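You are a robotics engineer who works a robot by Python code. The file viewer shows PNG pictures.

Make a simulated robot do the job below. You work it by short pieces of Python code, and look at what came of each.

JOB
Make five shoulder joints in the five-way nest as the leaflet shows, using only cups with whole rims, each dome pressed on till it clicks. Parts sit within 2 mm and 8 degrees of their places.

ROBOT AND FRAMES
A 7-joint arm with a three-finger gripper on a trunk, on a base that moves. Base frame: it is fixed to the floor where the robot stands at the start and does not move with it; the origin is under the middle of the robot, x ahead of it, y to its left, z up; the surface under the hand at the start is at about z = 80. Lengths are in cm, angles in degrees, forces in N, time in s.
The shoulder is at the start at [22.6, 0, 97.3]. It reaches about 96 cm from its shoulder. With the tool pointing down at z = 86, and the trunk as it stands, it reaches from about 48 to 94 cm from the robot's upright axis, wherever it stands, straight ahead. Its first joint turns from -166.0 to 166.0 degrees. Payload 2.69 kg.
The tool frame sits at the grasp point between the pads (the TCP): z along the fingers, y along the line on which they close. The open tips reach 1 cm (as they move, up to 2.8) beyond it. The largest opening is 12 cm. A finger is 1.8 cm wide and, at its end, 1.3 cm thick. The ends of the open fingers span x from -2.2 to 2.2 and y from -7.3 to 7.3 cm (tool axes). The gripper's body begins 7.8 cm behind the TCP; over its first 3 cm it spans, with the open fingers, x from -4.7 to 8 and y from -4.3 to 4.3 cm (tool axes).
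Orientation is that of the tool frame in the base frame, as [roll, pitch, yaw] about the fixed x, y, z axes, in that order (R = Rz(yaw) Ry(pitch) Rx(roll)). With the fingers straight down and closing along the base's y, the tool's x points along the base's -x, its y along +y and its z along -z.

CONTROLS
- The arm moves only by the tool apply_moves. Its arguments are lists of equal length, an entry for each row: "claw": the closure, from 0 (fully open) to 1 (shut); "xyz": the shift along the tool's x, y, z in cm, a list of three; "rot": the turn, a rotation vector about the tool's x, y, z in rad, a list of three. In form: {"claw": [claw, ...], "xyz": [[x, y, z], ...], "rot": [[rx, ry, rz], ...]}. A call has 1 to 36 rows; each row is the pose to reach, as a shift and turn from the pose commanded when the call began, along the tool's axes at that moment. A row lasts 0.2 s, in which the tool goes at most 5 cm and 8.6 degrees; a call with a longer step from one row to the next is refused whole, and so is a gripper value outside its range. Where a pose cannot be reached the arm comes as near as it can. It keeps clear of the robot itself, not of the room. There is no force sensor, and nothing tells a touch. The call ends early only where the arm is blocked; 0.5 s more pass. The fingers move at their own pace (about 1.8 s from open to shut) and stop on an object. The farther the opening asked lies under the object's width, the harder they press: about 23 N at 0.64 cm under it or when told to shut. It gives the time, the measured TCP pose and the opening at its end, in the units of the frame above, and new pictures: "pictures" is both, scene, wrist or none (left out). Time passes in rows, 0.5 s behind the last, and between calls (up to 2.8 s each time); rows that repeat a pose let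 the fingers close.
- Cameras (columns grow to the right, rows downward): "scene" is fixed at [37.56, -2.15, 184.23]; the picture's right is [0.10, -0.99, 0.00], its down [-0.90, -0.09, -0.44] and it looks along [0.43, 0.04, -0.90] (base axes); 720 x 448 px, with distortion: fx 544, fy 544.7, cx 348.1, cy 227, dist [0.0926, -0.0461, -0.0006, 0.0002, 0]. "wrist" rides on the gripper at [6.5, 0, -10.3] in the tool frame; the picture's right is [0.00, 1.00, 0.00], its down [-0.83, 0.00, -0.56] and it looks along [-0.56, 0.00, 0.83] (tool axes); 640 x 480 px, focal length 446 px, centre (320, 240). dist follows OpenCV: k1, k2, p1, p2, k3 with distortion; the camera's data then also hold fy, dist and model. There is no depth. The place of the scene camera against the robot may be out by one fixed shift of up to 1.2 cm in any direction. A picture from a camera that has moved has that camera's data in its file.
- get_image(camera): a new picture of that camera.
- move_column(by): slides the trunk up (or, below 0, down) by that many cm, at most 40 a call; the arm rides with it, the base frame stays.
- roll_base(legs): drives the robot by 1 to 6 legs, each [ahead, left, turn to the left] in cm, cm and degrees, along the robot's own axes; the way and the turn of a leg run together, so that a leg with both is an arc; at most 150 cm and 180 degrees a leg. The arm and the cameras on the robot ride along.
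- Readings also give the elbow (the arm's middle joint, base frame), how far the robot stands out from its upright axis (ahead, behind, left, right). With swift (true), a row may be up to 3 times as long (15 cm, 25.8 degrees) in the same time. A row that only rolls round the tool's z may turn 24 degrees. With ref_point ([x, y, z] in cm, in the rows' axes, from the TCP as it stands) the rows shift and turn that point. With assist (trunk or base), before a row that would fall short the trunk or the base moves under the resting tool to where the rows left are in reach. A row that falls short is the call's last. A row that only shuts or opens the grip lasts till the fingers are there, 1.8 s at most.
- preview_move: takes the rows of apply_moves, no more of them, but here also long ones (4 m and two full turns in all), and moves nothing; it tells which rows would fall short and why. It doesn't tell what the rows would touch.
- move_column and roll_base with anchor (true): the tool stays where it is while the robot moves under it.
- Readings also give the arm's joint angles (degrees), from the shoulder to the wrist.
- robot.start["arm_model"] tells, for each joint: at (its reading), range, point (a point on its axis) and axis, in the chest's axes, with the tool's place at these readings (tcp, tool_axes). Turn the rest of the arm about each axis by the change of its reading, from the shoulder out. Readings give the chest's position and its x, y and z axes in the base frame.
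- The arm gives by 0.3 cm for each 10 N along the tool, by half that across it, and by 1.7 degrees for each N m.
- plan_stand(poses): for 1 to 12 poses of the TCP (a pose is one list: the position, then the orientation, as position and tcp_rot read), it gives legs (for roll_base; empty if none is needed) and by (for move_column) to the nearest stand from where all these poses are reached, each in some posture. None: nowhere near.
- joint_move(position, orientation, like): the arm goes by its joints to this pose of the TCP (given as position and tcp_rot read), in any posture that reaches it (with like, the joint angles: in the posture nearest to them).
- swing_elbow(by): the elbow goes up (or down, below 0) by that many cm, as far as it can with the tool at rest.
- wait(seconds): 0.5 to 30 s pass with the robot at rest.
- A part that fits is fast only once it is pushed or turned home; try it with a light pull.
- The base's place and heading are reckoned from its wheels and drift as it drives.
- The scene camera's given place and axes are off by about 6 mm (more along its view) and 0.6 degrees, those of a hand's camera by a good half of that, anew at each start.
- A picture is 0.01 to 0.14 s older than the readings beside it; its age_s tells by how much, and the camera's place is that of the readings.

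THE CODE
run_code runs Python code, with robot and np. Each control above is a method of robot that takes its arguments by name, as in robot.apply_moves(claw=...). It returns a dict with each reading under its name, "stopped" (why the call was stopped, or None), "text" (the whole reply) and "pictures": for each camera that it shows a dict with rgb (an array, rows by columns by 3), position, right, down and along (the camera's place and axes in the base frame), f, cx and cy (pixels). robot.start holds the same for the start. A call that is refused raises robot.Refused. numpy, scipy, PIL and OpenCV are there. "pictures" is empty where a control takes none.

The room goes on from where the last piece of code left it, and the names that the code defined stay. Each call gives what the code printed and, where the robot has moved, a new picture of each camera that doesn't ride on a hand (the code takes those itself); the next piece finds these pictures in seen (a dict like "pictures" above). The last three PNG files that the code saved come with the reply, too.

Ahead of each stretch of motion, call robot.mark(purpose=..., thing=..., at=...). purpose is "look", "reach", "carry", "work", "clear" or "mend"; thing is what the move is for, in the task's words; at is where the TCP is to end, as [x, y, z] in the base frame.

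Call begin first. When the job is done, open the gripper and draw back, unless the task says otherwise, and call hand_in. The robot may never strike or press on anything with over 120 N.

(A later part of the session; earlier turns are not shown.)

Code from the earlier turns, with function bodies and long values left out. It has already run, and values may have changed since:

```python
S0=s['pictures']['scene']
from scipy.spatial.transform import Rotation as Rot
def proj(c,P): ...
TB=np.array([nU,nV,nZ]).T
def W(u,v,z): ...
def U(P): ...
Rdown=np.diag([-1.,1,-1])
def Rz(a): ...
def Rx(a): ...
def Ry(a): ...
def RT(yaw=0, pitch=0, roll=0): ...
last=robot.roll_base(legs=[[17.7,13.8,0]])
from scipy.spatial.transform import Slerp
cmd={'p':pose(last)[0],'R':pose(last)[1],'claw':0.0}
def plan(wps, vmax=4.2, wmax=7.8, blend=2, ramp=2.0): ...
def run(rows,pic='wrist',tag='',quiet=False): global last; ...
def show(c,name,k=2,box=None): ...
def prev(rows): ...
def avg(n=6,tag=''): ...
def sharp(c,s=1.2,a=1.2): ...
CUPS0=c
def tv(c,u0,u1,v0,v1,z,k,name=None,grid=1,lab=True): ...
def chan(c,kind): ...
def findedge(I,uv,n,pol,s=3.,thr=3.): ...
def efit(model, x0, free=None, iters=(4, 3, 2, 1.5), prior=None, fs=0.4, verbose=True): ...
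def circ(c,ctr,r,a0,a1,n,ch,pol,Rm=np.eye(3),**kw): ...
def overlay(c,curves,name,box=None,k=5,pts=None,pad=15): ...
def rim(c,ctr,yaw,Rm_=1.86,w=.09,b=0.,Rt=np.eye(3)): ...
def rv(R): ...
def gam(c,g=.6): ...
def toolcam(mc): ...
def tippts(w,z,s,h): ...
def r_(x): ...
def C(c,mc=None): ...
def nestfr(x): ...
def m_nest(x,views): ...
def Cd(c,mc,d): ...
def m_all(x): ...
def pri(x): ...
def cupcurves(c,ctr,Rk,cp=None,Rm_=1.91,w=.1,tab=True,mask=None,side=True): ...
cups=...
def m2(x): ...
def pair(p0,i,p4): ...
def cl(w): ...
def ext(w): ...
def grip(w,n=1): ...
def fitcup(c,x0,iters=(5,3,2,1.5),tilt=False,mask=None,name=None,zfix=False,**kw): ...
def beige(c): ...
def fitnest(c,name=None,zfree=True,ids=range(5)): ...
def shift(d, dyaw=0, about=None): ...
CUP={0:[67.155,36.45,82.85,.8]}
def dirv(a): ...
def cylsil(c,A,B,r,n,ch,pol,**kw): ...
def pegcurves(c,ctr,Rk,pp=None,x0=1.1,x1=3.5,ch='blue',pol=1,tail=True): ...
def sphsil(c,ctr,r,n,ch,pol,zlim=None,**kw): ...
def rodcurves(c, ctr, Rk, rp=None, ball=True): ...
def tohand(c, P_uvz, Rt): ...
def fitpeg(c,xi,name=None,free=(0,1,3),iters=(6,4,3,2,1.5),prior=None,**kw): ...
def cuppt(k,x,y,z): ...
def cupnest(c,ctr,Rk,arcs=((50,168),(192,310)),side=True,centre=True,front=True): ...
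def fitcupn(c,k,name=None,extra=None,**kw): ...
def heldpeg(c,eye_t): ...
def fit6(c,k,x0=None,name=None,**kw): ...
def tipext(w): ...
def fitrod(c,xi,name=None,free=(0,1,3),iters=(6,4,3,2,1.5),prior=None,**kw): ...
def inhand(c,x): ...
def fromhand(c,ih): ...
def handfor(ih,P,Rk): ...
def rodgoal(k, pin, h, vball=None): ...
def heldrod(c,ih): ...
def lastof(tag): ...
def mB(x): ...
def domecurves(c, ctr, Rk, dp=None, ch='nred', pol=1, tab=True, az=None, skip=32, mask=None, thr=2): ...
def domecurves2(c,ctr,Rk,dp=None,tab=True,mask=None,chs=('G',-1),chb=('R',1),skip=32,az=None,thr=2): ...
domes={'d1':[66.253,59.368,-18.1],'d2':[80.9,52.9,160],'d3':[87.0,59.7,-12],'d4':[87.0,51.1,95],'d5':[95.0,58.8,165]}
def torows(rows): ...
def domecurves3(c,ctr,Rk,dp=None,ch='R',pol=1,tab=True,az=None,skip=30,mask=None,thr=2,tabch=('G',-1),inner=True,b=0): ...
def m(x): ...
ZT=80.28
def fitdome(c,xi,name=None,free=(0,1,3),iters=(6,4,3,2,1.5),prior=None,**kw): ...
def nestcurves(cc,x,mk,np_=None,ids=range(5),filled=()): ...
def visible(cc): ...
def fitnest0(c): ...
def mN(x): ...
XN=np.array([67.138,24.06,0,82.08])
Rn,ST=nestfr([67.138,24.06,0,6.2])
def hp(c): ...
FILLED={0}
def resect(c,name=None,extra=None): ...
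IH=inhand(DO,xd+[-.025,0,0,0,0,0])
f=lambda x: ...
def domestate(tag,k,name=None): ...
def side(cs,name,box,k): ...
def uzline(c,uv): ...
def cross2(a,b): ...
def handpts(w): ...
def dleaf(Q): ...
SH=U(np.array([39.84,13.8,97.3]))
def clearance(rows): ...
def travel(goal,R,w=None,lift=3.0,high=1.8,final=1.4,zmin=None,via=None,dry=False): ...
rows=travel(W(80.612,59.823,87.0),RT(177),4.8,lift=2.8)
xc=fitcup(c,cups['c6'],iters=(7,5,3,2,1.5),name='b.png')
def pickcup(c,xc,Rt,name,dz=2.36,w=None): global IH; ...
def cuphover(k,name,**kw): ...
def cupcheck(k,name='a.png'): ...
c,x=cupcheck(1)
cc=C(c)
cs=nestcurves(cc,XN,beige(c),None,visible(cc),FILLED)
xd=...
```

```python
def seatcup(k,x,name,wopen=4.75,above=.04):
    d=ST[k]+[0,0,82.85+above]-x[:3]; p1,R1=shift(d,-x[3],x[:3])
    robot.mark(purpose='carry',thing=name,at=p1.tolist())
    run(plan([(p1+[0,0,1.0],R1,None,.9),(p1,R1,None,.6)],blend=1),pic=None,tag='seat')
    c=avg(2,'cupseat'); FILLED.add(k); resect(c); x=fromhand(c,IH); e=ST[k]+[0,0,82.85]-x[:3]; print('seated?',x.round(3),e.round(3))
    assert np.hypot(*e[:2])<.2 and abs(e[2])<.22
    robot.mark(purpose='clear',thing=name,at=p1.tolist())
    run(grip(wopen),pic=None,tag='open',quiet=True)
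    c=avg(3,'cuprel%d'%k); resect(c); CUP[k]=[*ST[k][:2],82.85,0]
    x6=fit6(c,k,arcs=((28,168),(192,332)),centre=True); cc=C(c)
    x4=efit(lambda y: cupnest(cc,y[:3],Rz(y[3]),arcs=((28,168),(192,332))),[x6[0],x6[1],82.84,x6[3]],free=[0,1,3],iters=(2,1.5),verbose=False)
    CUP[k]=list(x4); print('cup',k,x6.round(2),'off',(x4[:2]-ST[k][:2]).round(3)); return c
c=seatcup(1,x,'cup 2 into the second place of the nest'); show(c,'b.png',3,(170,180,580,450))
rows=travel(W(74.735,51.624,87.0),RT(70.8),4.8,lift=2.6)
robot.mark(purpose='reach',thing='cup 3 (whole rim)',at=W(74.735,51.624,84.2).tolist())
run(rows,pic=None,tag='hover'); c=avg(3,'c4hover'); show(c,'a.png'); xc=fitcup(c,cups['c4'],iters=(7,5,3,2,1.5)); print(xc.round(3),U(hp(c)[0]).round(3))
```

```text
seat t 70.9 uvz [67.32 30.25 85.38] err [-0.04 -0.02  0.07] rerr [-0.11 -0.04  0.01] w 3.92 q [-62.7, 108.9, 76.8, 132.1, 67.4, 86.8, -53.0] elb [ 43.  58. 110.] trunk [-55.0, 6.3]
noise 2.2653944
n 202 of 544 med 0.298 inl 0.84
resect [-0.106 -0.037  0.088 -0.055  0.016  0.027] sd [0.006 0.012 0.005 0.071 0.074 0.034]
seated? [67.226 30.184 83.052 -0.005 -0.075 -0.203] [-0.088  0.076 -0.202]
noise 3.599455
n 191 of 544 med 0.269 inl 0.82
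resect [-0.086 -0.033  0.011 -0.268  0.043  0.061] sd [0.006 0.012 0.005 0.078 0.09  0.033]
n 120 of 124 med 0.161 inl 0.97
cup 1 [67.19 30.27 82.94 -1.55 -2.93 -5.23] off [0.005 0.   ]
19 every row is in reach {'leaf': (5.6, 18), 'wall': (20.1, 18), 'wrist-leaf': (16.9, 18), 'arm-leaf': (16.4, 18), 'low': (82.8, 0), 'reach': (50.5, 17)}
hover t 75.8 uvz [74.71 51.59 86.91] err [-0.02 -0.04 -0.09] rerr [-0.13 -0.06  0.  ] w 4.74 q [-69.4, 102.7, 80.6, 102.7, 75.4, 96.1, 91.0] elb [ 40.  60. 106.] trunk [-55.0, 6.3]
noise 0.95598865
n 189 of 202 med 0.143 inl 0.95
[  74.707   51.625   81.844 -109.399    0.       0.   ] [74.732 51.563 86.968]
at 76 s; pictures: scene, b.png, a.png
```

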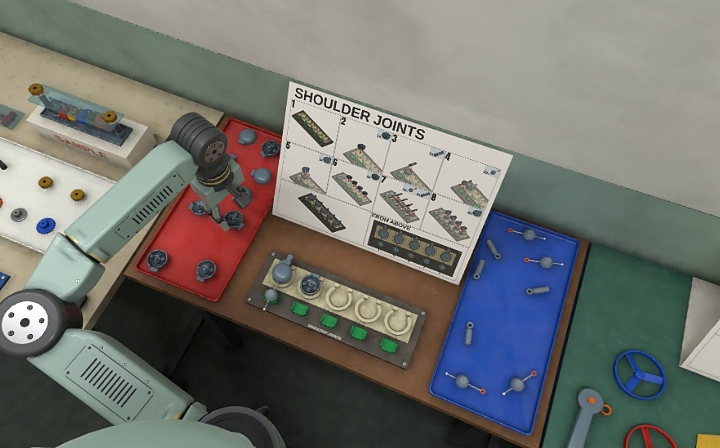

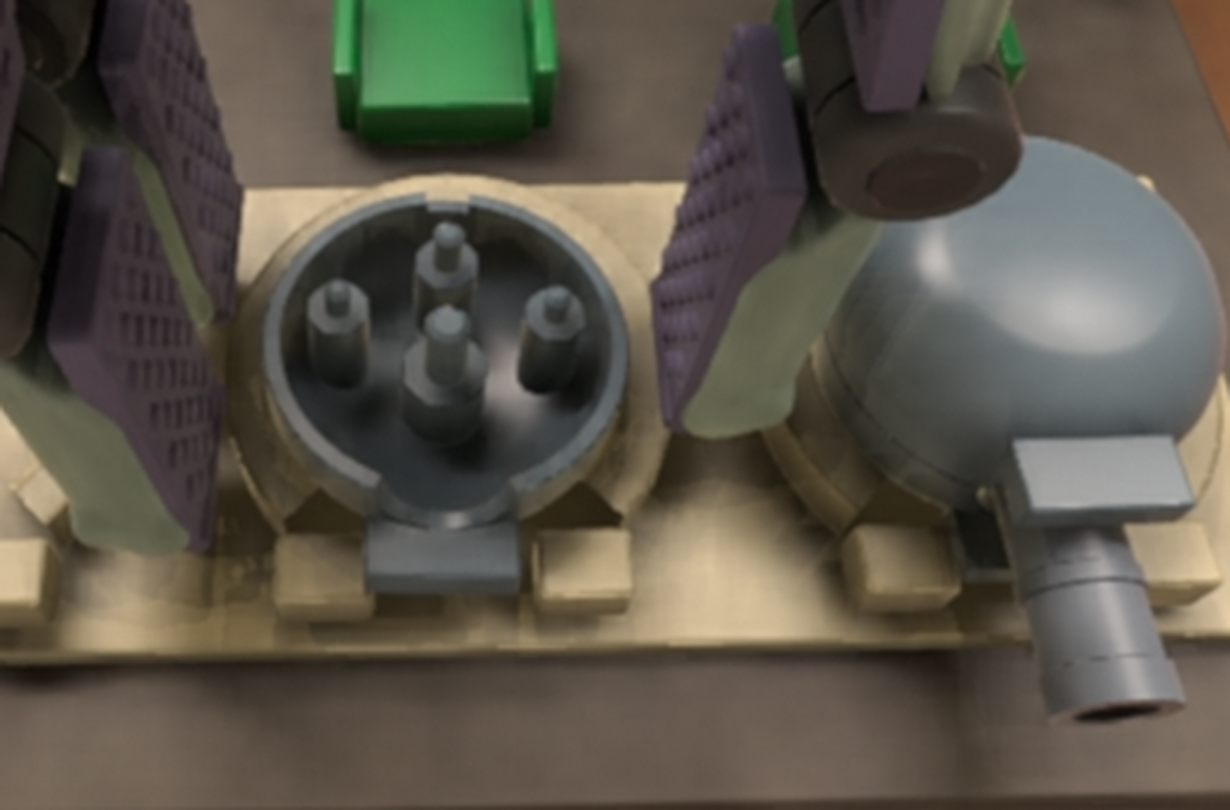

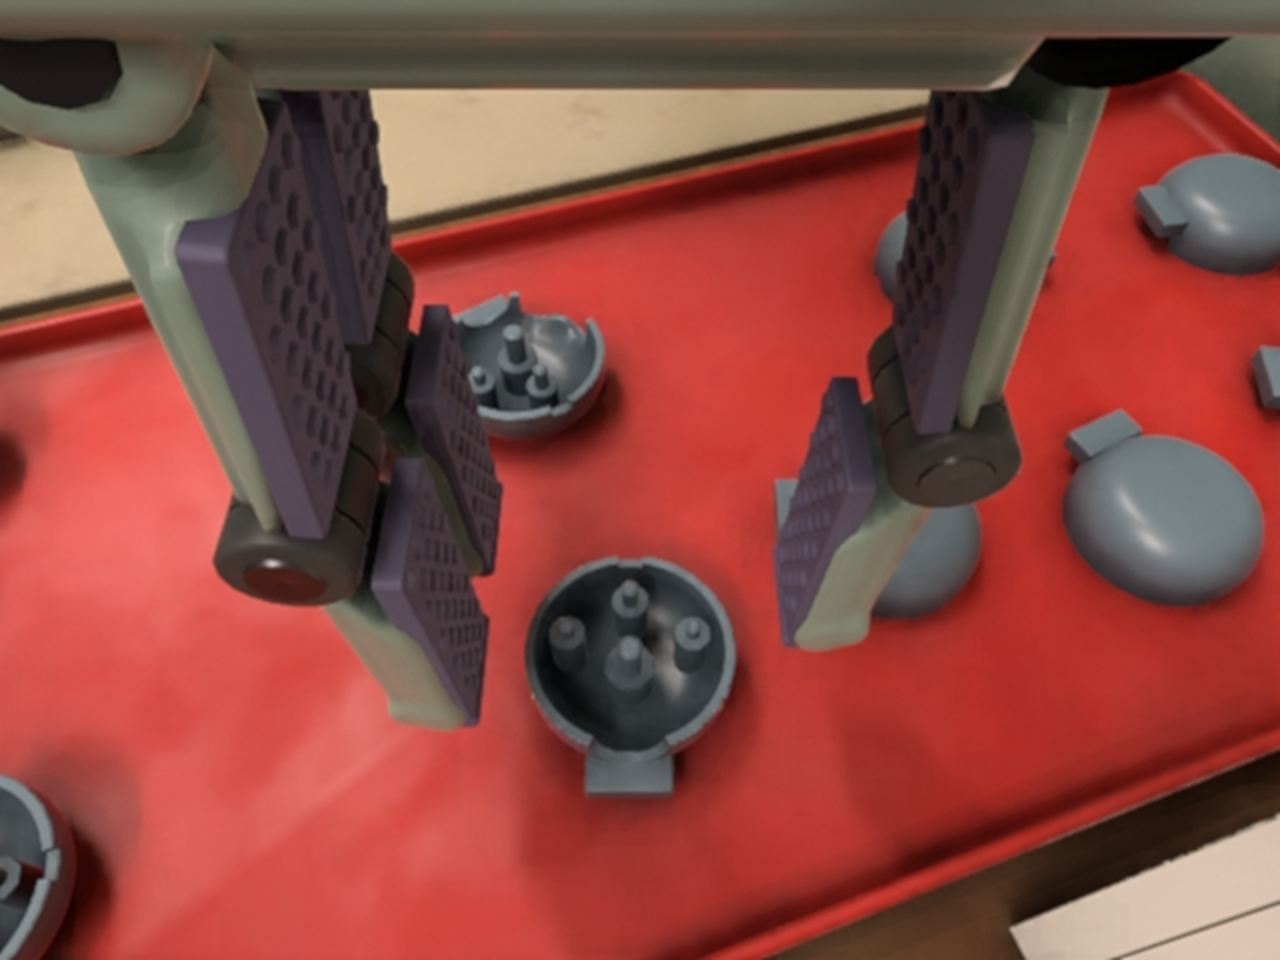

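```python
pickcup(c,xc,RT(xc[3]+180),'cup 3 (whole rim)')
def cuphover(k,name,h=1.3,bias=(0,0,0),**kw):
    hov,Rt=handfor(IH,ST[k]+[0,0,82.85+h]+np.array(bias),np.eye(3))
    rows=travel(hov,Rt,zmin=89.6,final=1.8,**kw)
    robot.mark(purpose='carry',thing=name,at=(hov-[0,0,h]).tolist())
    run(rows,pic=None,tag='hover')
cuphover(2,'cup 3 into the third place of the nest',bias=(.12,.03,0)); c,x=cupcheck(2)
x6=fit6(c,1,[67.19,30.27,82.94,-1.5,-3,-5],arcs=((28,168),(192,332)),centre=True,name='b.png'); print(x6.round(2))
```

```text
grasp t 78.1 uvz [74.72 51.6  84.21] err [ 0.01 -0.09 -0.03] rerr [-0.14 -0.15 -0.23] w 3.94 q [-69.7, 100.7, 82.9, 104.0, 77.8, 94.1, 91.2] elb [ 40.  60. 104.] trunk [-55.0, 6.3]
noise 5.4801583
n 177 of 202 med 0.262 inl 0.89
held [  74.698   51.568   81.845 -109.076    0.       0.   ] in hand [ 0.054 -0.036  2.373] w 3.94
20 every row is in reach {'leaf': (5.5, 0), 'wall': (20.1, 1), 'wrist-leaf': (15.5, 0), 'arm-leaf': (14.9, 0), 'low': (81.7, 0), 'reach': (50.2, 1)}
hover t 82.6 uvz [67.14 23.96 86.5 ] err [-0.07 -0.09 -0.02] rerr [-0.    0.3  -0.15] w 3.94 q [-52.0, 107.0, 74.0, 132.1, 66.5, 90.1, -64.9] elb [ 50.  55. 109.] trunk [-55.0, 6.3]
noise 2.992011
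n 248 of 728 med 0.353 inl 0.77
resect [-0.053 -0.07  -0.021 -0.017  0.038 -0.036] sd [0.009 0.012 0.007 0.067 0.096 0.036]
n 183 of 202 med 0.234 inl 0.79
cup by hand [67.187 23.946 84.119 -0.104  0.198 -0.103] seen [67.18  23.946 84.119 -0.043  0.     0.   ] to go [-0.049  0.114 -1.269]
n 123 of 124 med 0.123 inl 0.99
[67.19 30.27 82.94 -1.42 -2.88 -5.28]
at 83 s; pictures: scene, a.png, b.png
```

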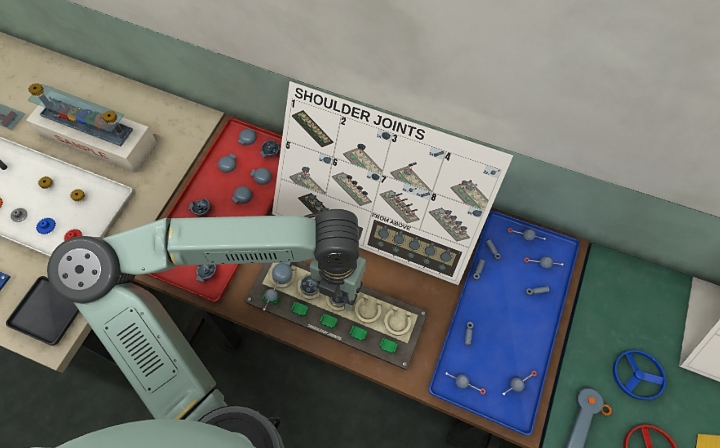

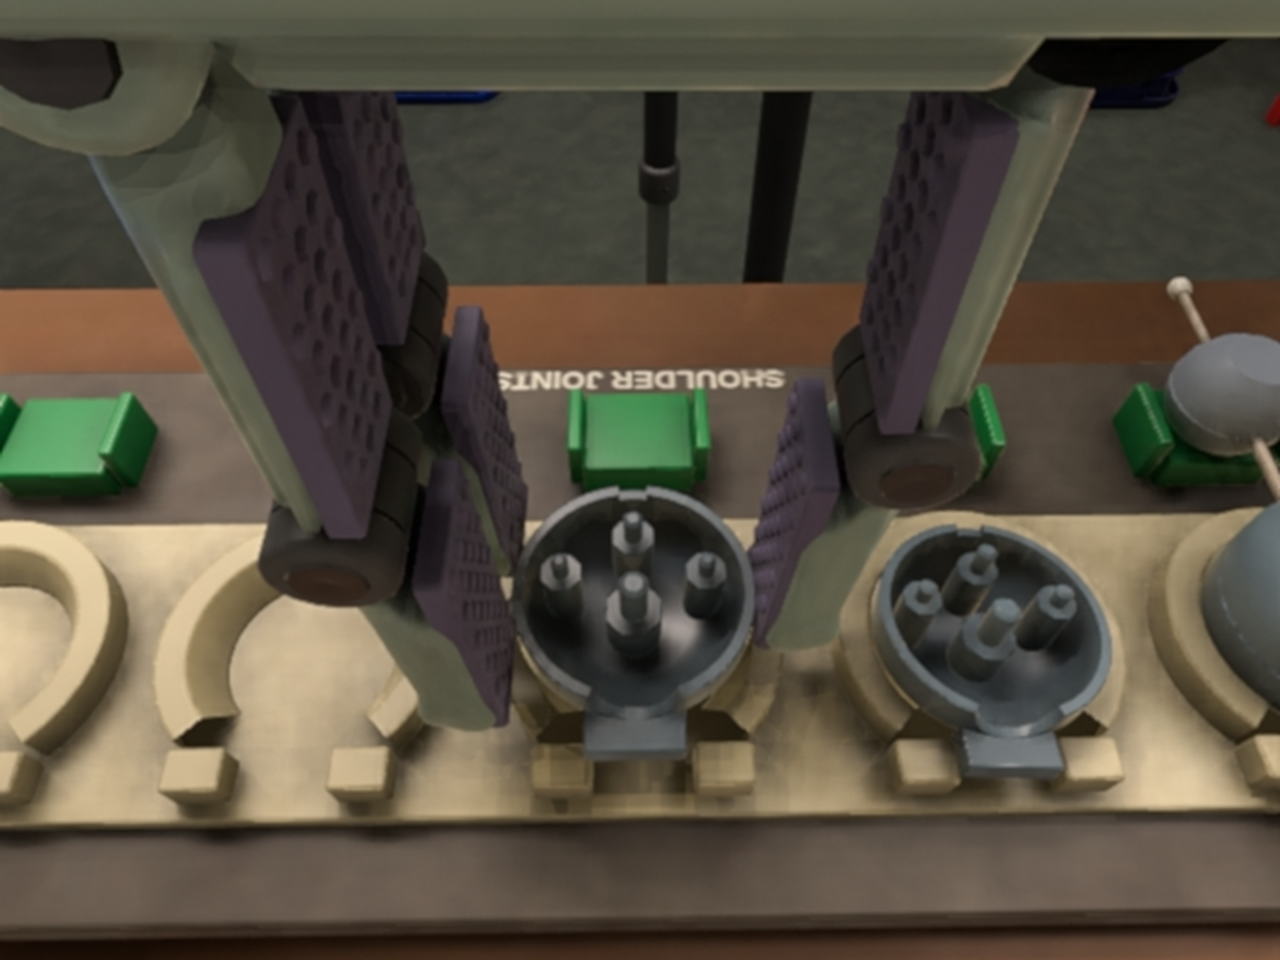

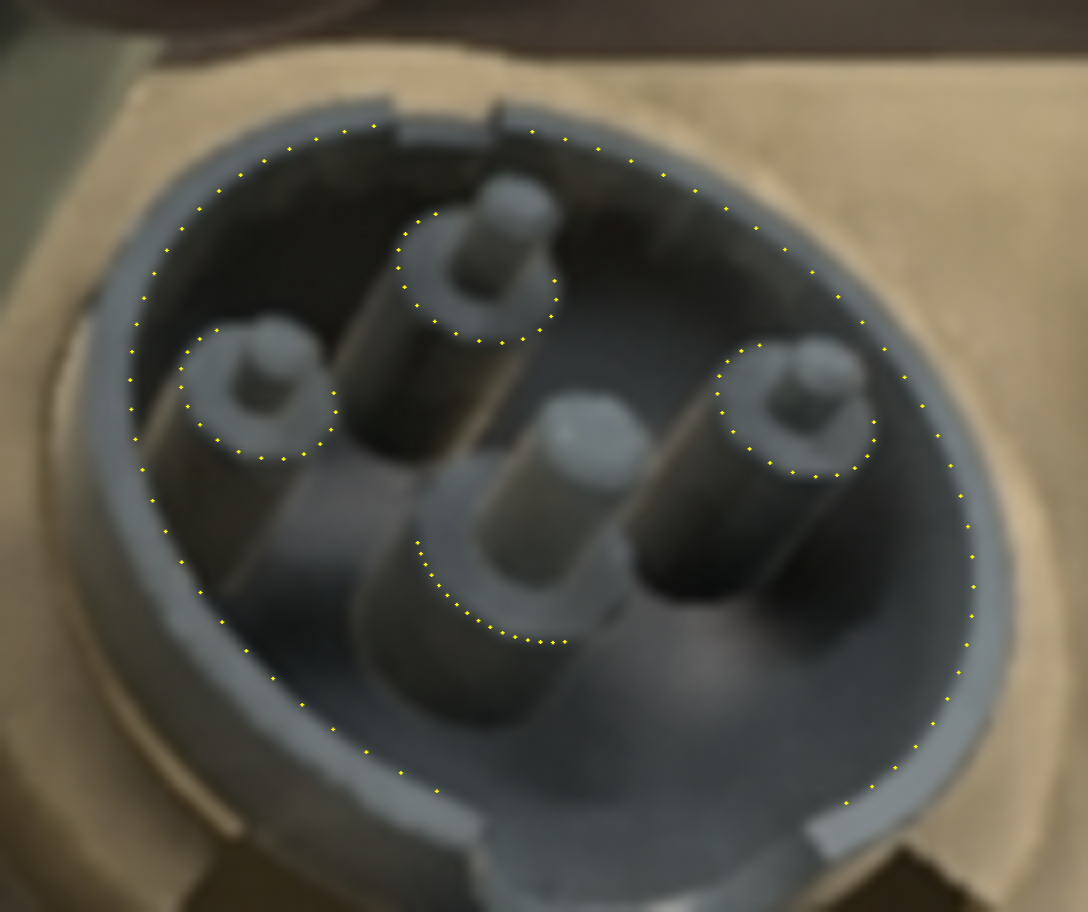

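```python
def cupnow(k,tag='cupseat'):
    c=avg(2,tag); resect(c); x=fromhand(c,IH); e=ST[k]+[0,0,82.85]-x[:3]; tabv=x[1]+2.3*np.sin(np.radians(x[3]))-ST[k][1]
    print('held cup',x.round(3),'to go',e.round(3),'tab off',tabv.round(3)); return c,x,e,tabv
def releasecup(k,name,wopen=4.75):
    robot.mark(purpose='clear',thing=name,at=cmd['p'].tolist())
    run(grip(wopen),pic=None,tag='open',quiet=True)
    c=avg(3,'cuprel%d'%k); resect(c); CUP[k]=[*ST[k][:2],82.85,0]
    x6=fit6(c,k,arcs=((28,168),(192,332)),centre=True); cc=C(c)
    x4=efit(lambda y: cupnest(cc,y[:3],Rz(y[3]),arcs=((28,168),(192,332))),[x6[0],x6[1],82.84,x6[3]],free=[0,1,3],iters=(2,1.5),verbose=False)
    CUP[k]=list(x4); print('cup',k,x6.round(2),'off',(x4[:2]-ST[k][:2]).round(3)); return c,x6
def lowercup(k,x,name,above=.02,purpose='carry'):
    d=ST[k]+[0,0,82.85+above]-x[:3]; p1,R1=shift(d,-x[3],x[:3])
    robot.mark(purpose=purpose,thing=name,at=p1.tolist())
    run(plan([(p1+[0,0,min(.7,-d[2]*.6)],R1,None,.6),(p1,R1,None,.5)],blend=1),pic=None,tag='seat'); FILLED.add(k)
    return cupnow(k)
c,x,e,tabv=lowercup(2,x,'cup 3 into the third place of the nest')
if abs(tabv)<.075 and abs(e[2])<.13 and np.hypot(*e[:2])<.14: c,x6=releasecup(2,'cup 3')
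show(c,'b.png',3,(170,180,580,450))
```

```text
seat t 83.8 uvz [67.08 24.21 85.3 ] err [-0.08  0.05  0.03] rerr [-0.    0.3  -0.26] w 3.94 q [-52.2, 106.4, 75.6, 133.0, 68.1, 89.1, -65.1] elb [ 49.  56. 108.] trunk [-55.0, 6.3]
noise 1.3562722
n 221 of 668 med 0.32 inl 0.8
resect [-0.078 -0.089  0.05  -0.022  0.054 -0.006] sd [0.007 0.01  0.005 0.06  0.093 0.034]
held cup [67.072 24.055 82.961 -0.116  0.23  -0.011] to go [ 0.066  0.005 -0.111] tab off -0.009
noise 2.8122108
n 216 of 668 med 0.299 inl 0.78
resect [-0.078 -0.073  0.031 -0.204  0.049  0.071] sd [0.007 0.015 0.004 0.088 0.087 0.044]
n 124 of 124 med 0.159 inl 0.98
cup 2 [67.06 24.07 82.84 -0.86 -0.13 -0.24] off [-0.075  0.008]
at 84 s; pictures: scene, b.png
```

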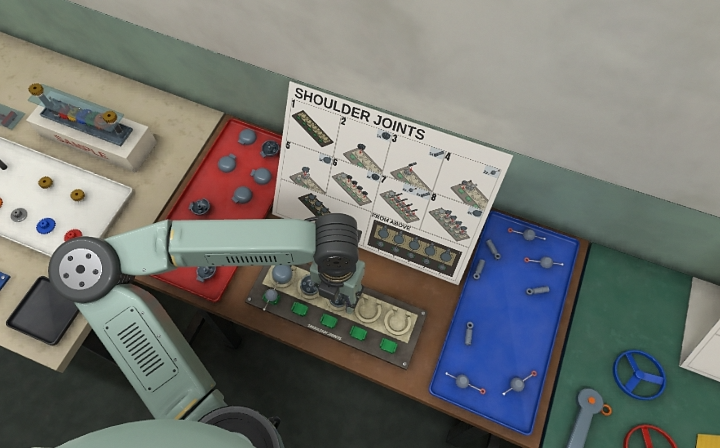

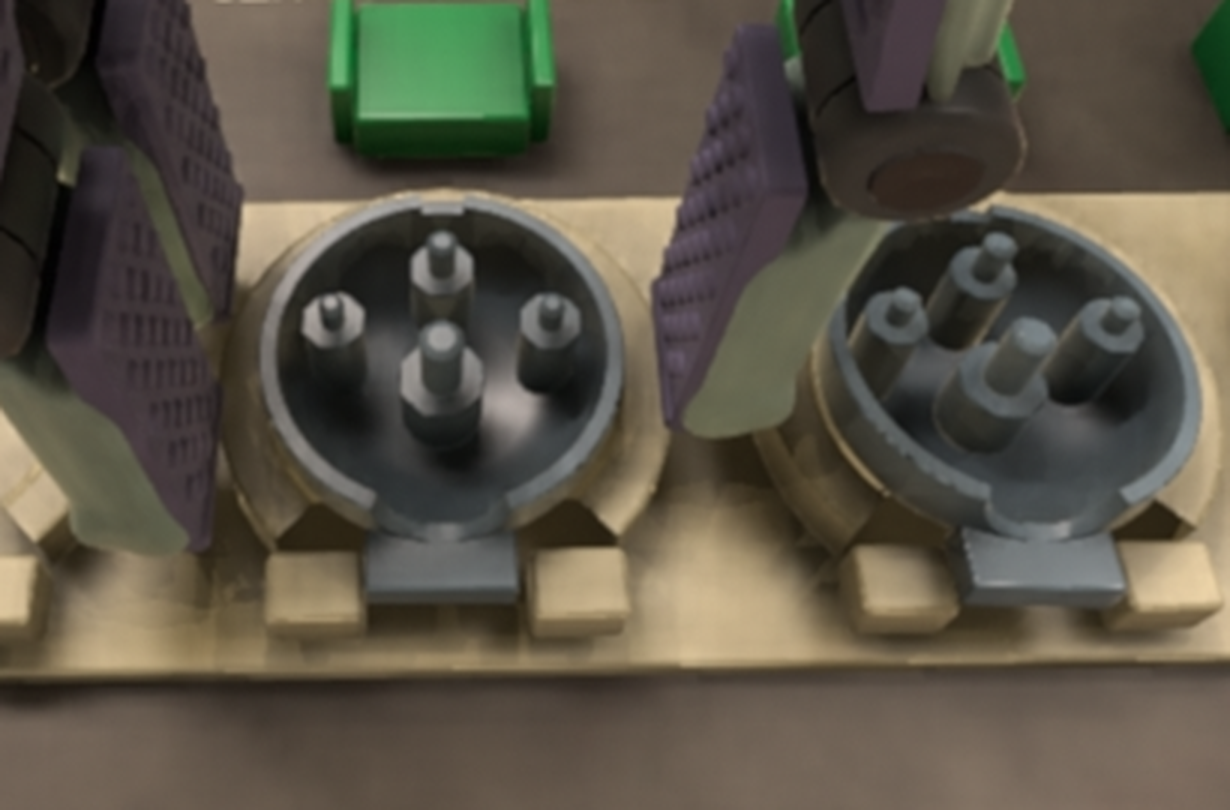

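```python
x6=fit6(c,1,[67.19,30.27,82.94,-1.5,-2.9,-5.2],arcs=((28,168),(192,290)),centre=True); print(x6.round(2))
x6=np.array([67.19,30.27,82.94,-1.45,-2.9,-5.25]); Rk=Rx(x6[4])@Ry(x6[5])@Rz(x6[3]); Rt=TB@Rk@Rz(180)@Rdown
p1,R1=tohand(c,x6[:3]+Rk@[0,0,2.45],Rt); p=cmd['p']
rows=plan([(p+[0,0,2.0],None,None,1.2),(p1-R1[:,2]*2.0,R1,None,2.0),(p1,R1,None,.8)]); print(len(rows),prev(rows),clearance(rows))
robot.mark(purpose='mend',thing='cup 2, whose neck rests on a post',at=p1.tolist())
run(rows,pic=None,tag='regrip'); c=avg(2,'c2again'); resect(c); print(fit6(c,1,x6,arcs=((28,168),(192,332)),centre=True).round(2),U(hp(c)[0]+hp(c)[1][:,2]*2.45).round(2)); show(c,'b.png',3,(170,180,580,450))
```

```text
n 116 of 124 med 0.146 inl 0.91
[67.18 30.3  82.93 -1.48 -3.   -5.49]
10 every row is in reach {'leaf': (10.2, 9), 'wall': (23.6, 0), 'wrist-leaf': (18.9, 0), 'arm-leaf': (20.9, 0), 'low': (82.1, 9), 'reach': (35.5, 2)}
regrip t 86.6 uvz [66.91 30.6  85.32] err [-0.19  0.07 -0.02] rerr [-0.3  -0.07 -0.01] w 4.7 q [-66.2, 100.7, 72.5, 136.1, 72.9, 88.5, -54.2] elb [ 42.  59. 105.] trunk [-55.0, 6.3]
noise 4.3323007
n 176 of 484 med 0.217 inl 0.84
resect [-0.175 -0.031 -0.006 -0.189  0.093 -0.024] sd [0.006 0.011 0.004 0.065 0.082 0.022]
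n 118 of 124 med 0.156 inl 0.96
[67.2  30.26 82.95 -1.57 -3.05 -5.5 ] [67.11 30.38 82.88]
at 87 s; pictures: scene, b.png
```

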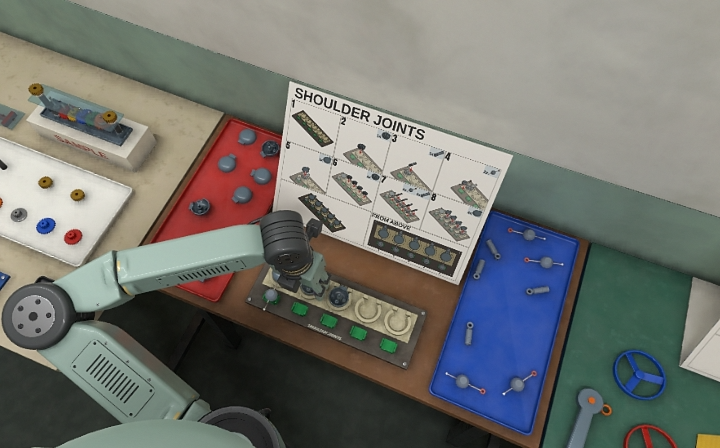

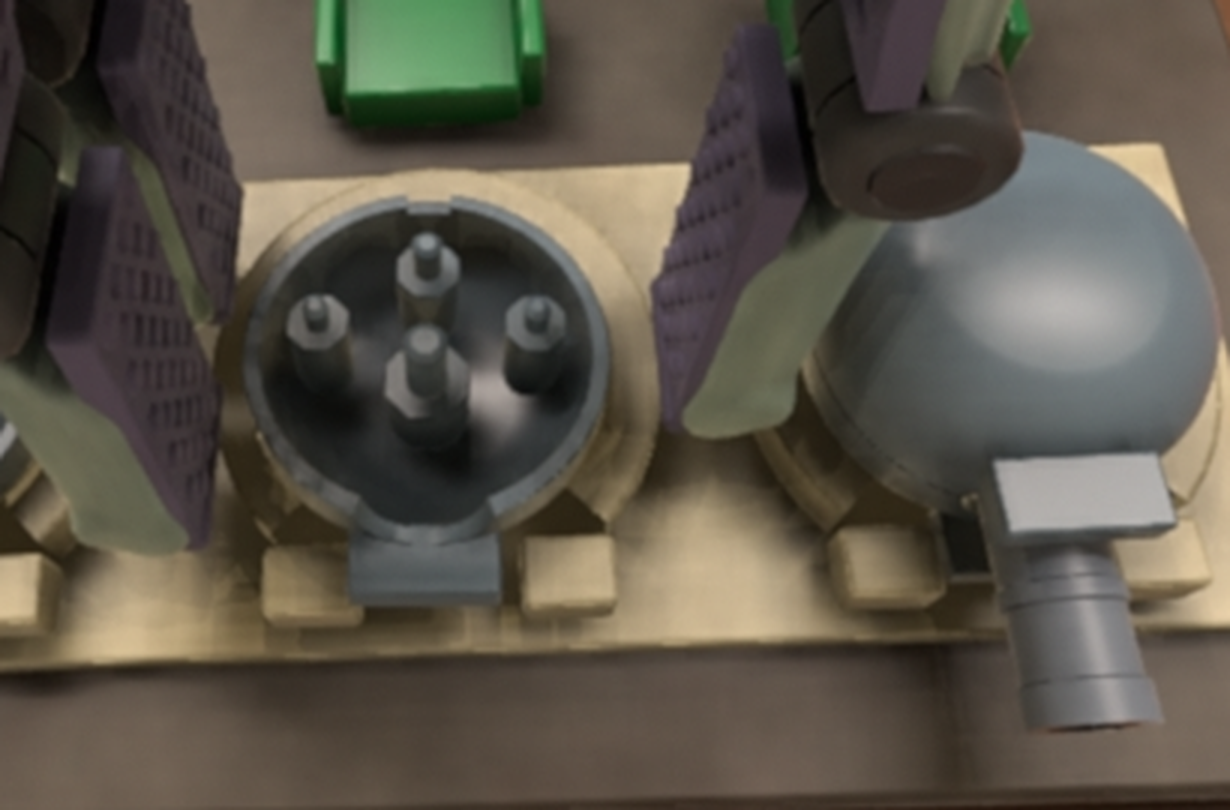

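```python
robot.mark(purpose='mend',thing='cup 2, whose neck rests on a post',at=cmd['p'].tolist())
run(grip(3.25),pic=None,tag='close'); c=avg(3,'c2held'); resect(c)
x6=fit6(c,1,[67.2,30.38,82.95,-1.5,-3,-5.4],arcs=((28,168),(192,332)),centre=True); print(x6.round(2))
p,Rh=hp(c); Rk=Rx(x6[4])@Ry(x6[5])@Rz(x6[3]); IH=(Rh.T@(W(*x6[:3])-p),Rh.T@TB@Rk); print(IH[0].round(2))
ph,Rt=handfor(IH,ST[1]+[0,0,82.87],np.eye(3)); p1,R1=tohand(c,U(ph),Rt)
robot.mark(purpose='mend',thing='cup 2, whose neck rests on a post',at=p1.tolist())
run(plan([(p1+[0,0,.3],R1,None,.3),(p1,R1,None,.3)],wmax=3.5,blend=1),pic=None,tag='level')
c,x,e,tabv=cupnow(1)
if abs(tabv)<.075 and abs(e[2])<.13 and np.hypot(*e[:2])<.14: c,x6=releasecup(1,'cup 2')
show(c,'b.png',3,(170,180,580,450))
```

```text
close t 87.7 uvz [66.91 30.6  85.33] err [-0.19  0.07 -0.01] rerr [-0.2  -0.07  0.  ] w 3.86 q [-66.2, 100.7, 72.5, 136.1, 72.9, 88.5, -54.2] elb [ 42.  59. 105.] trunk [-55.0, 6.3]
noise 4.7315426
n 175 of 484 med 0.228 inl 0.86
resect [-0.178 -0.033 -0.004 -0.176  0.036 -0.033] sd [0.005 0.012 0.004 0.071 0.064 0.026]
n 112 of 124 med 0.169 inl 0.95
[67.15 30.4  82.85 -3.1  -2.33 -1.2 ]
[ 0.04 -0.03  2.49]
level t 89.0 uvz [67.04 30.25 85.37] err [-0.09 -0.02  0.01] rerr [-0.01 -0.12  0.14] w 3.86 q [-64.0, 103.2, 73.4, 135.5, 72.5, 89.3, -58.8] elb [ 43.  59. 106.] trunk [-55.0, 6.3]
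noise 1.1107482
n 174 of 484 med 0.26 inl 0.83
resect [-0.071 -0.005  0.001 -0.194  0.024 -0.048] sd [0.005 0.013 0.004 0.076 0.07  0.032]
held cup [67.245 30.22  82.909  0.114  0.064  0.079] to go [-0.107  0.04  -0.059] tab off -0.036
noise 1.2610867
n 177 of 484 med 0.261 inl 0.8
resect [-0.073 -0.024  0.003 -0.105  0.041 -0.077] sd [0.006 0.016 0.005 0.096 0.08  0.037]
n 124 of 124 med 0.131 inl 0.98
cup 1 [67.25 30.27 82.83 -0.35 -0.06 -0.15] off [0.114 0.015]
at 90 s; pictures: scene, b.png
```

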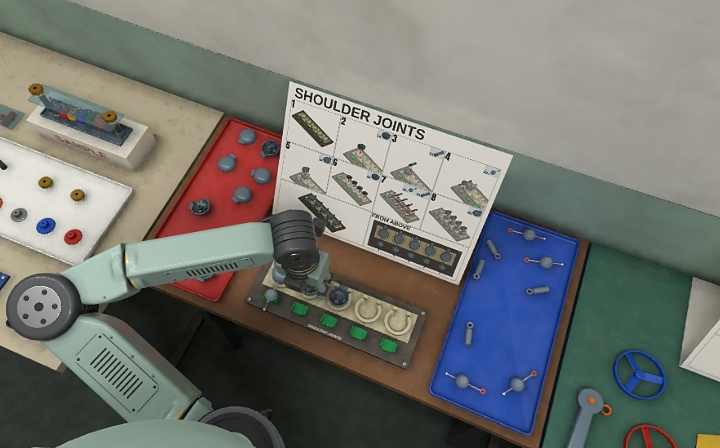

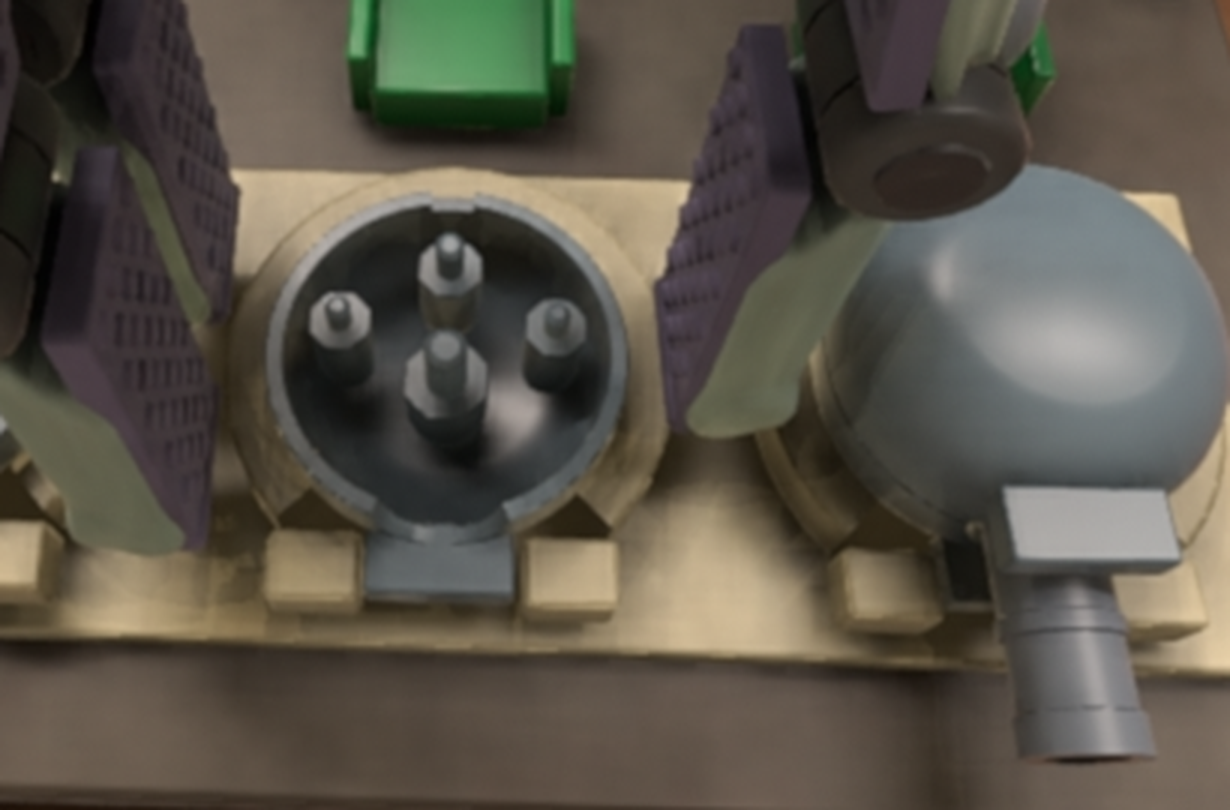

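```python
C4=lastof('c4hover'); C6=lastof('c6hover')
for nm,v in (('d4',C4),('d5',C4),('d2',C6),('d3',CUPS0),('d2',CUPS0),('d4',CUPS0)):
    x=fitdome(v,[domes[nm][0],domes[nm][1],ZT,domes[nm][2]],iters=(9,7,5,3,2,1.5)); print(nm,x.round(2)); domes[nm]=[x[0],x[1],x[3]]
x=efit(lambda x: domecurves3(S0,x[:3],Rz(x[3]),tab=False),[86.8,50.45,ZT,95],free=[0,1],iters=(2,1.5)); print('scene d4',x.round(2)); off=np.array(domes['d4'][:2])-x[:2]
x=efit(lambda x: [circ(S0,x,2.0,20,100,12,'R',1),circ(S0,x,2.0,-60,10,12,'R',1)],[93.9,52.2,81.83],free=[0,1],iters=(2,1.5)); print('c7',x[:2]+off)
cups['c7'][:2]=list(x[:2]+off)
Rt=RT(332,6); g=np.array(cups['c7'][:3])-U(Rt[:,2])*5.2
rows=travel(W(*g),Rt,4.8,lift=2.6,via=RT(255,3),zmin=89)
```

```text
n 114 of 116 med 0.108 inl 0.99
d4 [87.09 51.14 80.28 97.65  0.    0.  ]
n 86 of 116 med 0.179 inl 0.88
d5 [ 95.17  59.    80.28 169.07   0.     0.  ]
n 70 of 116 med 0.304 inl 0.87
d2 [ 81.15  52.88  80.28 147.69   0.     0.  ]
n 103 of 116 med 0.132 inl 0.99
d3 [ 86.88  59.86  80.28 -10.72   0.     0.  ]
n 116 of 116 med 0.217 inl 1.0
d2 [ 81.17  52.9   80.28 158.47   0.     0.  ]
n 116 of 116 med 0.125 inl 0.99
d4 [87.14 51.14 80.28 97.93  0.    0.  ]
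n 76 of 76 med 0.084 inl 0.95
scene d4 [87.2  50.73 80.28 95.  ]
n 22 of 24 med 0.18 inl 0.73
c7 [93.73999652 52.22019656]
25 every row is in reach {'leaf': (-3.0, 14), 'wall': (2.3, 23), 'wrist-leaf': (3.9, 24), 'arm-leaf': (6.1, 24), 'low': (82.7, 0), 'reach': (65.3, 23)}
Traceback (most recent call last):
  File "code67", line 9, in <module>
    rows=travel(W(*g),Rt,4.8,lift=2.6,via=RT(255,3),zmin=89)
  File "code59", line 33, in travel
    assert 'every row' in txt or txt=='long'; assert min(cle[k][0] for k in ('leaf','wall','wrist-leaf','arm-leaf'))>.7
                                                     ^^^^^^^^^^^^^^^^^^^^^^^^^^^^^^^^^^^^^^^^^^^^^^^^^^^^^^^^^^^^^^^^^^
AssertionError
at 90 s; pictures: scene
```

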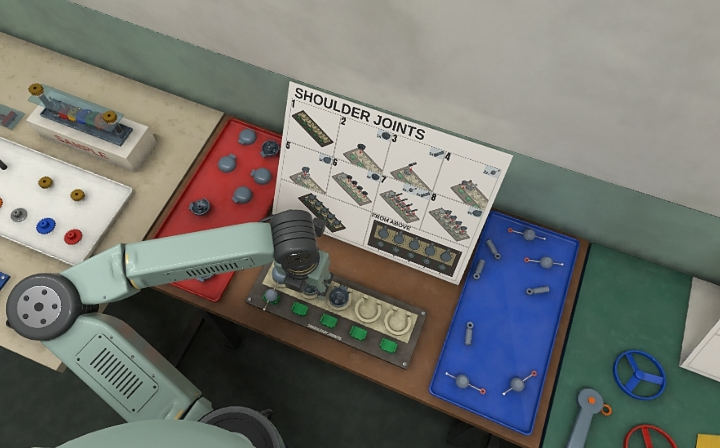

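```python
def travel(goal,R,w=None,lift=3.0,high=1.8,final=1.4,zmin=None,via=None,ctrl=None,axial=False,liftdir=None,check=True,rspan=(0.,1.)):
    p=cmd['p']; c0=cmd['claw']; c1=c0 if w is None else cl(w)
    sl=Slerp([0,1],Rot.from_matrix([cmd['R'],R])) if via is None else Slerp([0,.5,1],Rot.from_matrix([cmd['R'],via,R]))
    a=p+(np.array([0,0,1.]) if liftdir is None else liftdir)*lift; b=goal+(-R[:,2] if axial else np.array([0,0,1.]))*final
    zt=max(a[2]+1.0,b[2]+high*.5,zmin or 0); D=np.linalg.norm((b-a)[:2]); f0=min(3.5/D,.25); f1=1-min(2.0/D,.15)
    m=(a+b)/2 if ctrl is None else W(ctrl[0],ctrl[1],0)
    wps=[(a,None,None,1.8)]
    for f in np.linspace(f0,f1,9):
        q=(1-f)**2*a+2*f*(1-f)*m+f*f*b; q[2]=zt; s=(f-f0*.3)/(f1+.5*(1-f1)-f0*.3); s=float(np.clip((s-rspan[0])/(rspan[1]-rspan[0]),0,1))
        wps.append((q,sl(s).as_matrix(),c0+(c1-c0)*float(np.clip((f-f0*.5)/(f1-f0*.5),0,1))))
    wps+=[(b,R,c1,2.4),(goal,R,c1,1.2)]
    rows=plan(wps); cle=clearance(rows); txt=prev(rows) if len(rows)<=36 else 'long'; print(len(rows),txt,cle)
    if check: assert 'every row' in txt or txt=='long'; assert min(cle[k][0] for k in ('leaf','wall','wrist-leaf','arm-leaf'))>.7
    return rows
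domes['d2']=[81.17,52.9,158.5]
rows=travel(W(*g),Rt,4.8,lift=2.6,via=RT(255,3),zmin=89,ctrl=(72,57),axial=True)
robot.mark(purpose='reach',thing='cup 4 (whole rim)',at=W(*(np.array(cups['c7'][:3])-U(Rt[:,2])*2.4)).tolist())
run(rows,pic=None,tag='hover'); c=avg(3,'c7hover'); show(c,'a.png'); xc=fitcup(c,cups['c7'],iters=(12,9,7,5,3,2,1.5),name='b.png'); print(xc.round(3),U(hp(c)[0]).round(3))
```

```text
25 every row is in reach {'leaf': (2.4, 24), 'wall': (2.3, 24), 'wrist-leaf': (3.9, 24), 'arm-leaf': (6.1, 24), 'low': (82.7, 0), 'reach': (65.2, 24)}
hover t 94.9 uvz [93.25 52.34 86.94] err [-0.01 -0.13 -0.06] rerr [0.05 0.09 0.  ] w 4.8 q [-41.3, 108.6, 98.5, 62.4, 67.3, 86.0, -155.1] elb [ 55.  52. 108.] trunk [-55.0, 6.3]
noise 2.2218382
n 201 of 202 med 0.126 inl 0.98
[ 93.853  52.405  81.838 151.673   0.      0.   ] [93.294 52.39  86.979]
at 95 s; pictures: scene, a.png, b.png
```

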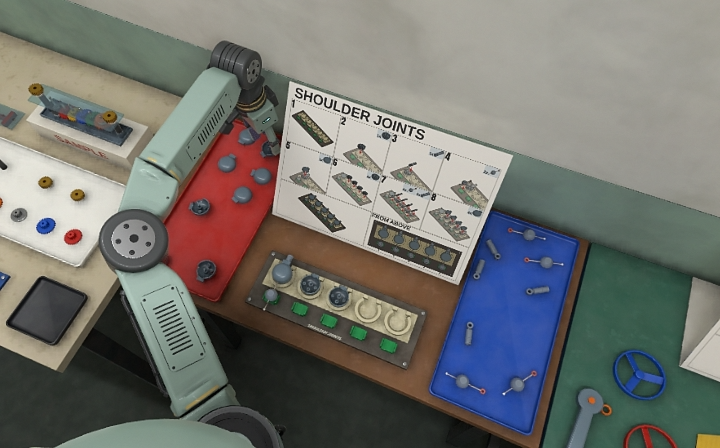

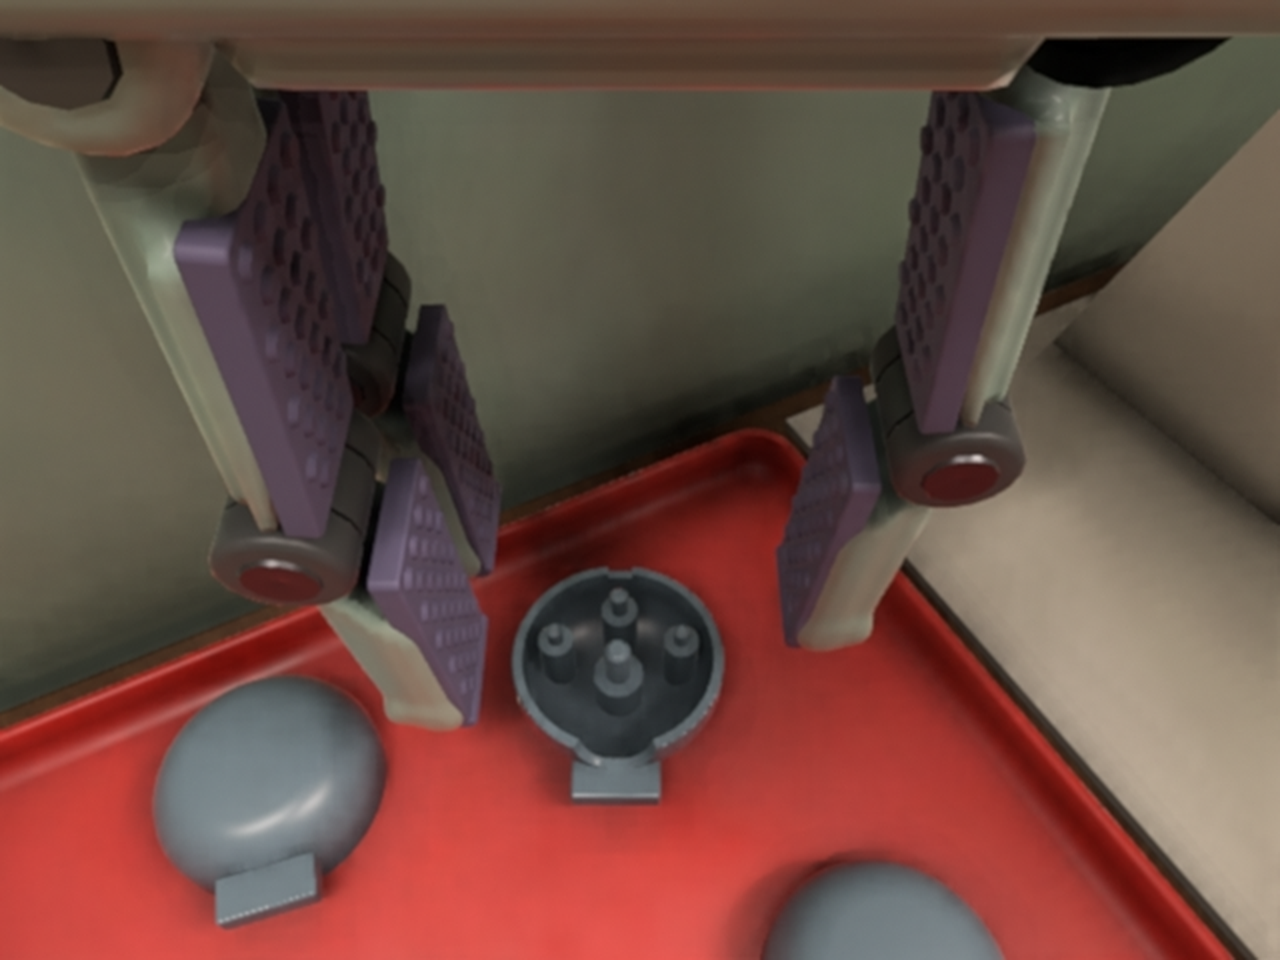

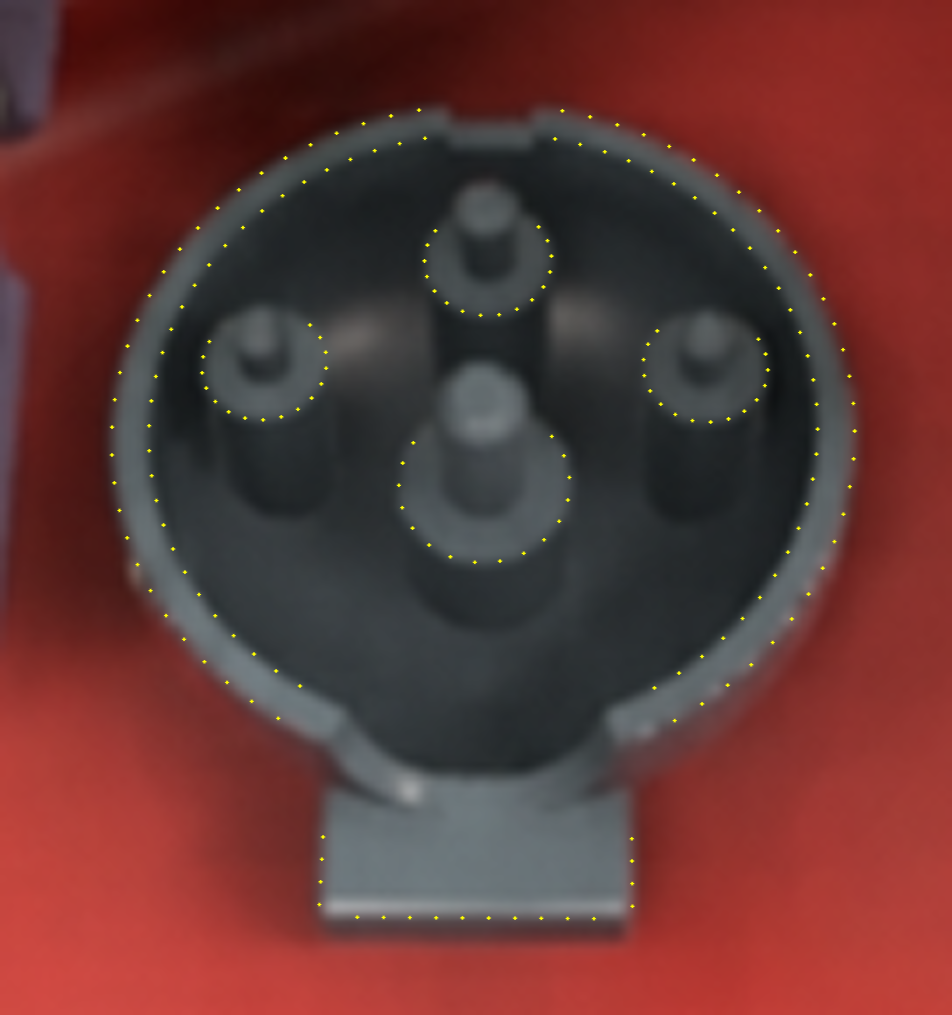

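```python
C7=c
x=fitdome(c,[95.17,59,ZT,169],iters=(5,3,2,1.5)); domes['d5']=[x[0],x[1],x[3]]; print('d5',x.round(2))
tv(C(c),92,101,44,62,80.3,60,'c.png')
pickcup(c,xc,RT(xc[3]+180,6),'cup 4 (whole rim)',dz=2.43)
cuphover(3,'cup 4 into the fourth place of the nest',bias=(.1,.06,0),via=RT(255,6),ctrl=(68,58),liftdir=-cmd['R'][:,2]); c,x=cupcheck(3)
```

```text
n 115 of 116 med 0.242 inl 0.84
d5 [ 95.1   59.01  80.28 168.97   0.     0.  ]
grasp t 96.9 uvz [93.48 52.68 84.18] err [-0.11  0.07 -0.1 ] rerr [ 0.04  0.16 -0.07] w 3.9 q [-41.2, 106.4, 99.8, 62.9, 68.5, 83.8, -154.5] elb [ 55.  52. 107.] trunk [-55.0, 6.3]
noise 4.257619
n 200 of 202 med 0.224 inl 0.92
held [ 93.856  52.43   81.876 151.616   0.      0.   ] in hand [-0.106 -0.024  2.35 ] w 3.9
26 every row is in reach {'leaf': (2.6, 0), 'wall': (2.0, 0), 'wrist-leaf': (3.3, 0), 'arm-leaf': (4.9, 0), 'low': (81.5, 0), 'reach': (65.2, 1)}
hover t 102.4 uvz [67.38 17.87 86.28] err [-0.21 -0.02 -0.2 ] rerr [0.26 0.1  0.19] w 3.9 q [-38.8, 106.6, 77.0, 126.7, 63.4, 92.1, -73.1] elb [ 56.  51. 108.] trunk [-55.0, 6.3]
noise 1.1592509
n 191 of 544 med 0.29 inl 0.7
resect [-0.08  -0.161 -0.021  0.202  0.076 -0.063] sd [0.009 0.015 0.005 0.084 0.104 0.047]
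n 197 of 202 med 0.267 inl 0.8
cup by hand [67.069 17.752 84.057  0.061  0.167  0.42 ] seen [67.059 17.75  84.057 -0.022  0.     0.   ] to go [ 0.069  0.108 -1.207]
at 102 s; pictures: scene, c.png, a.png
```

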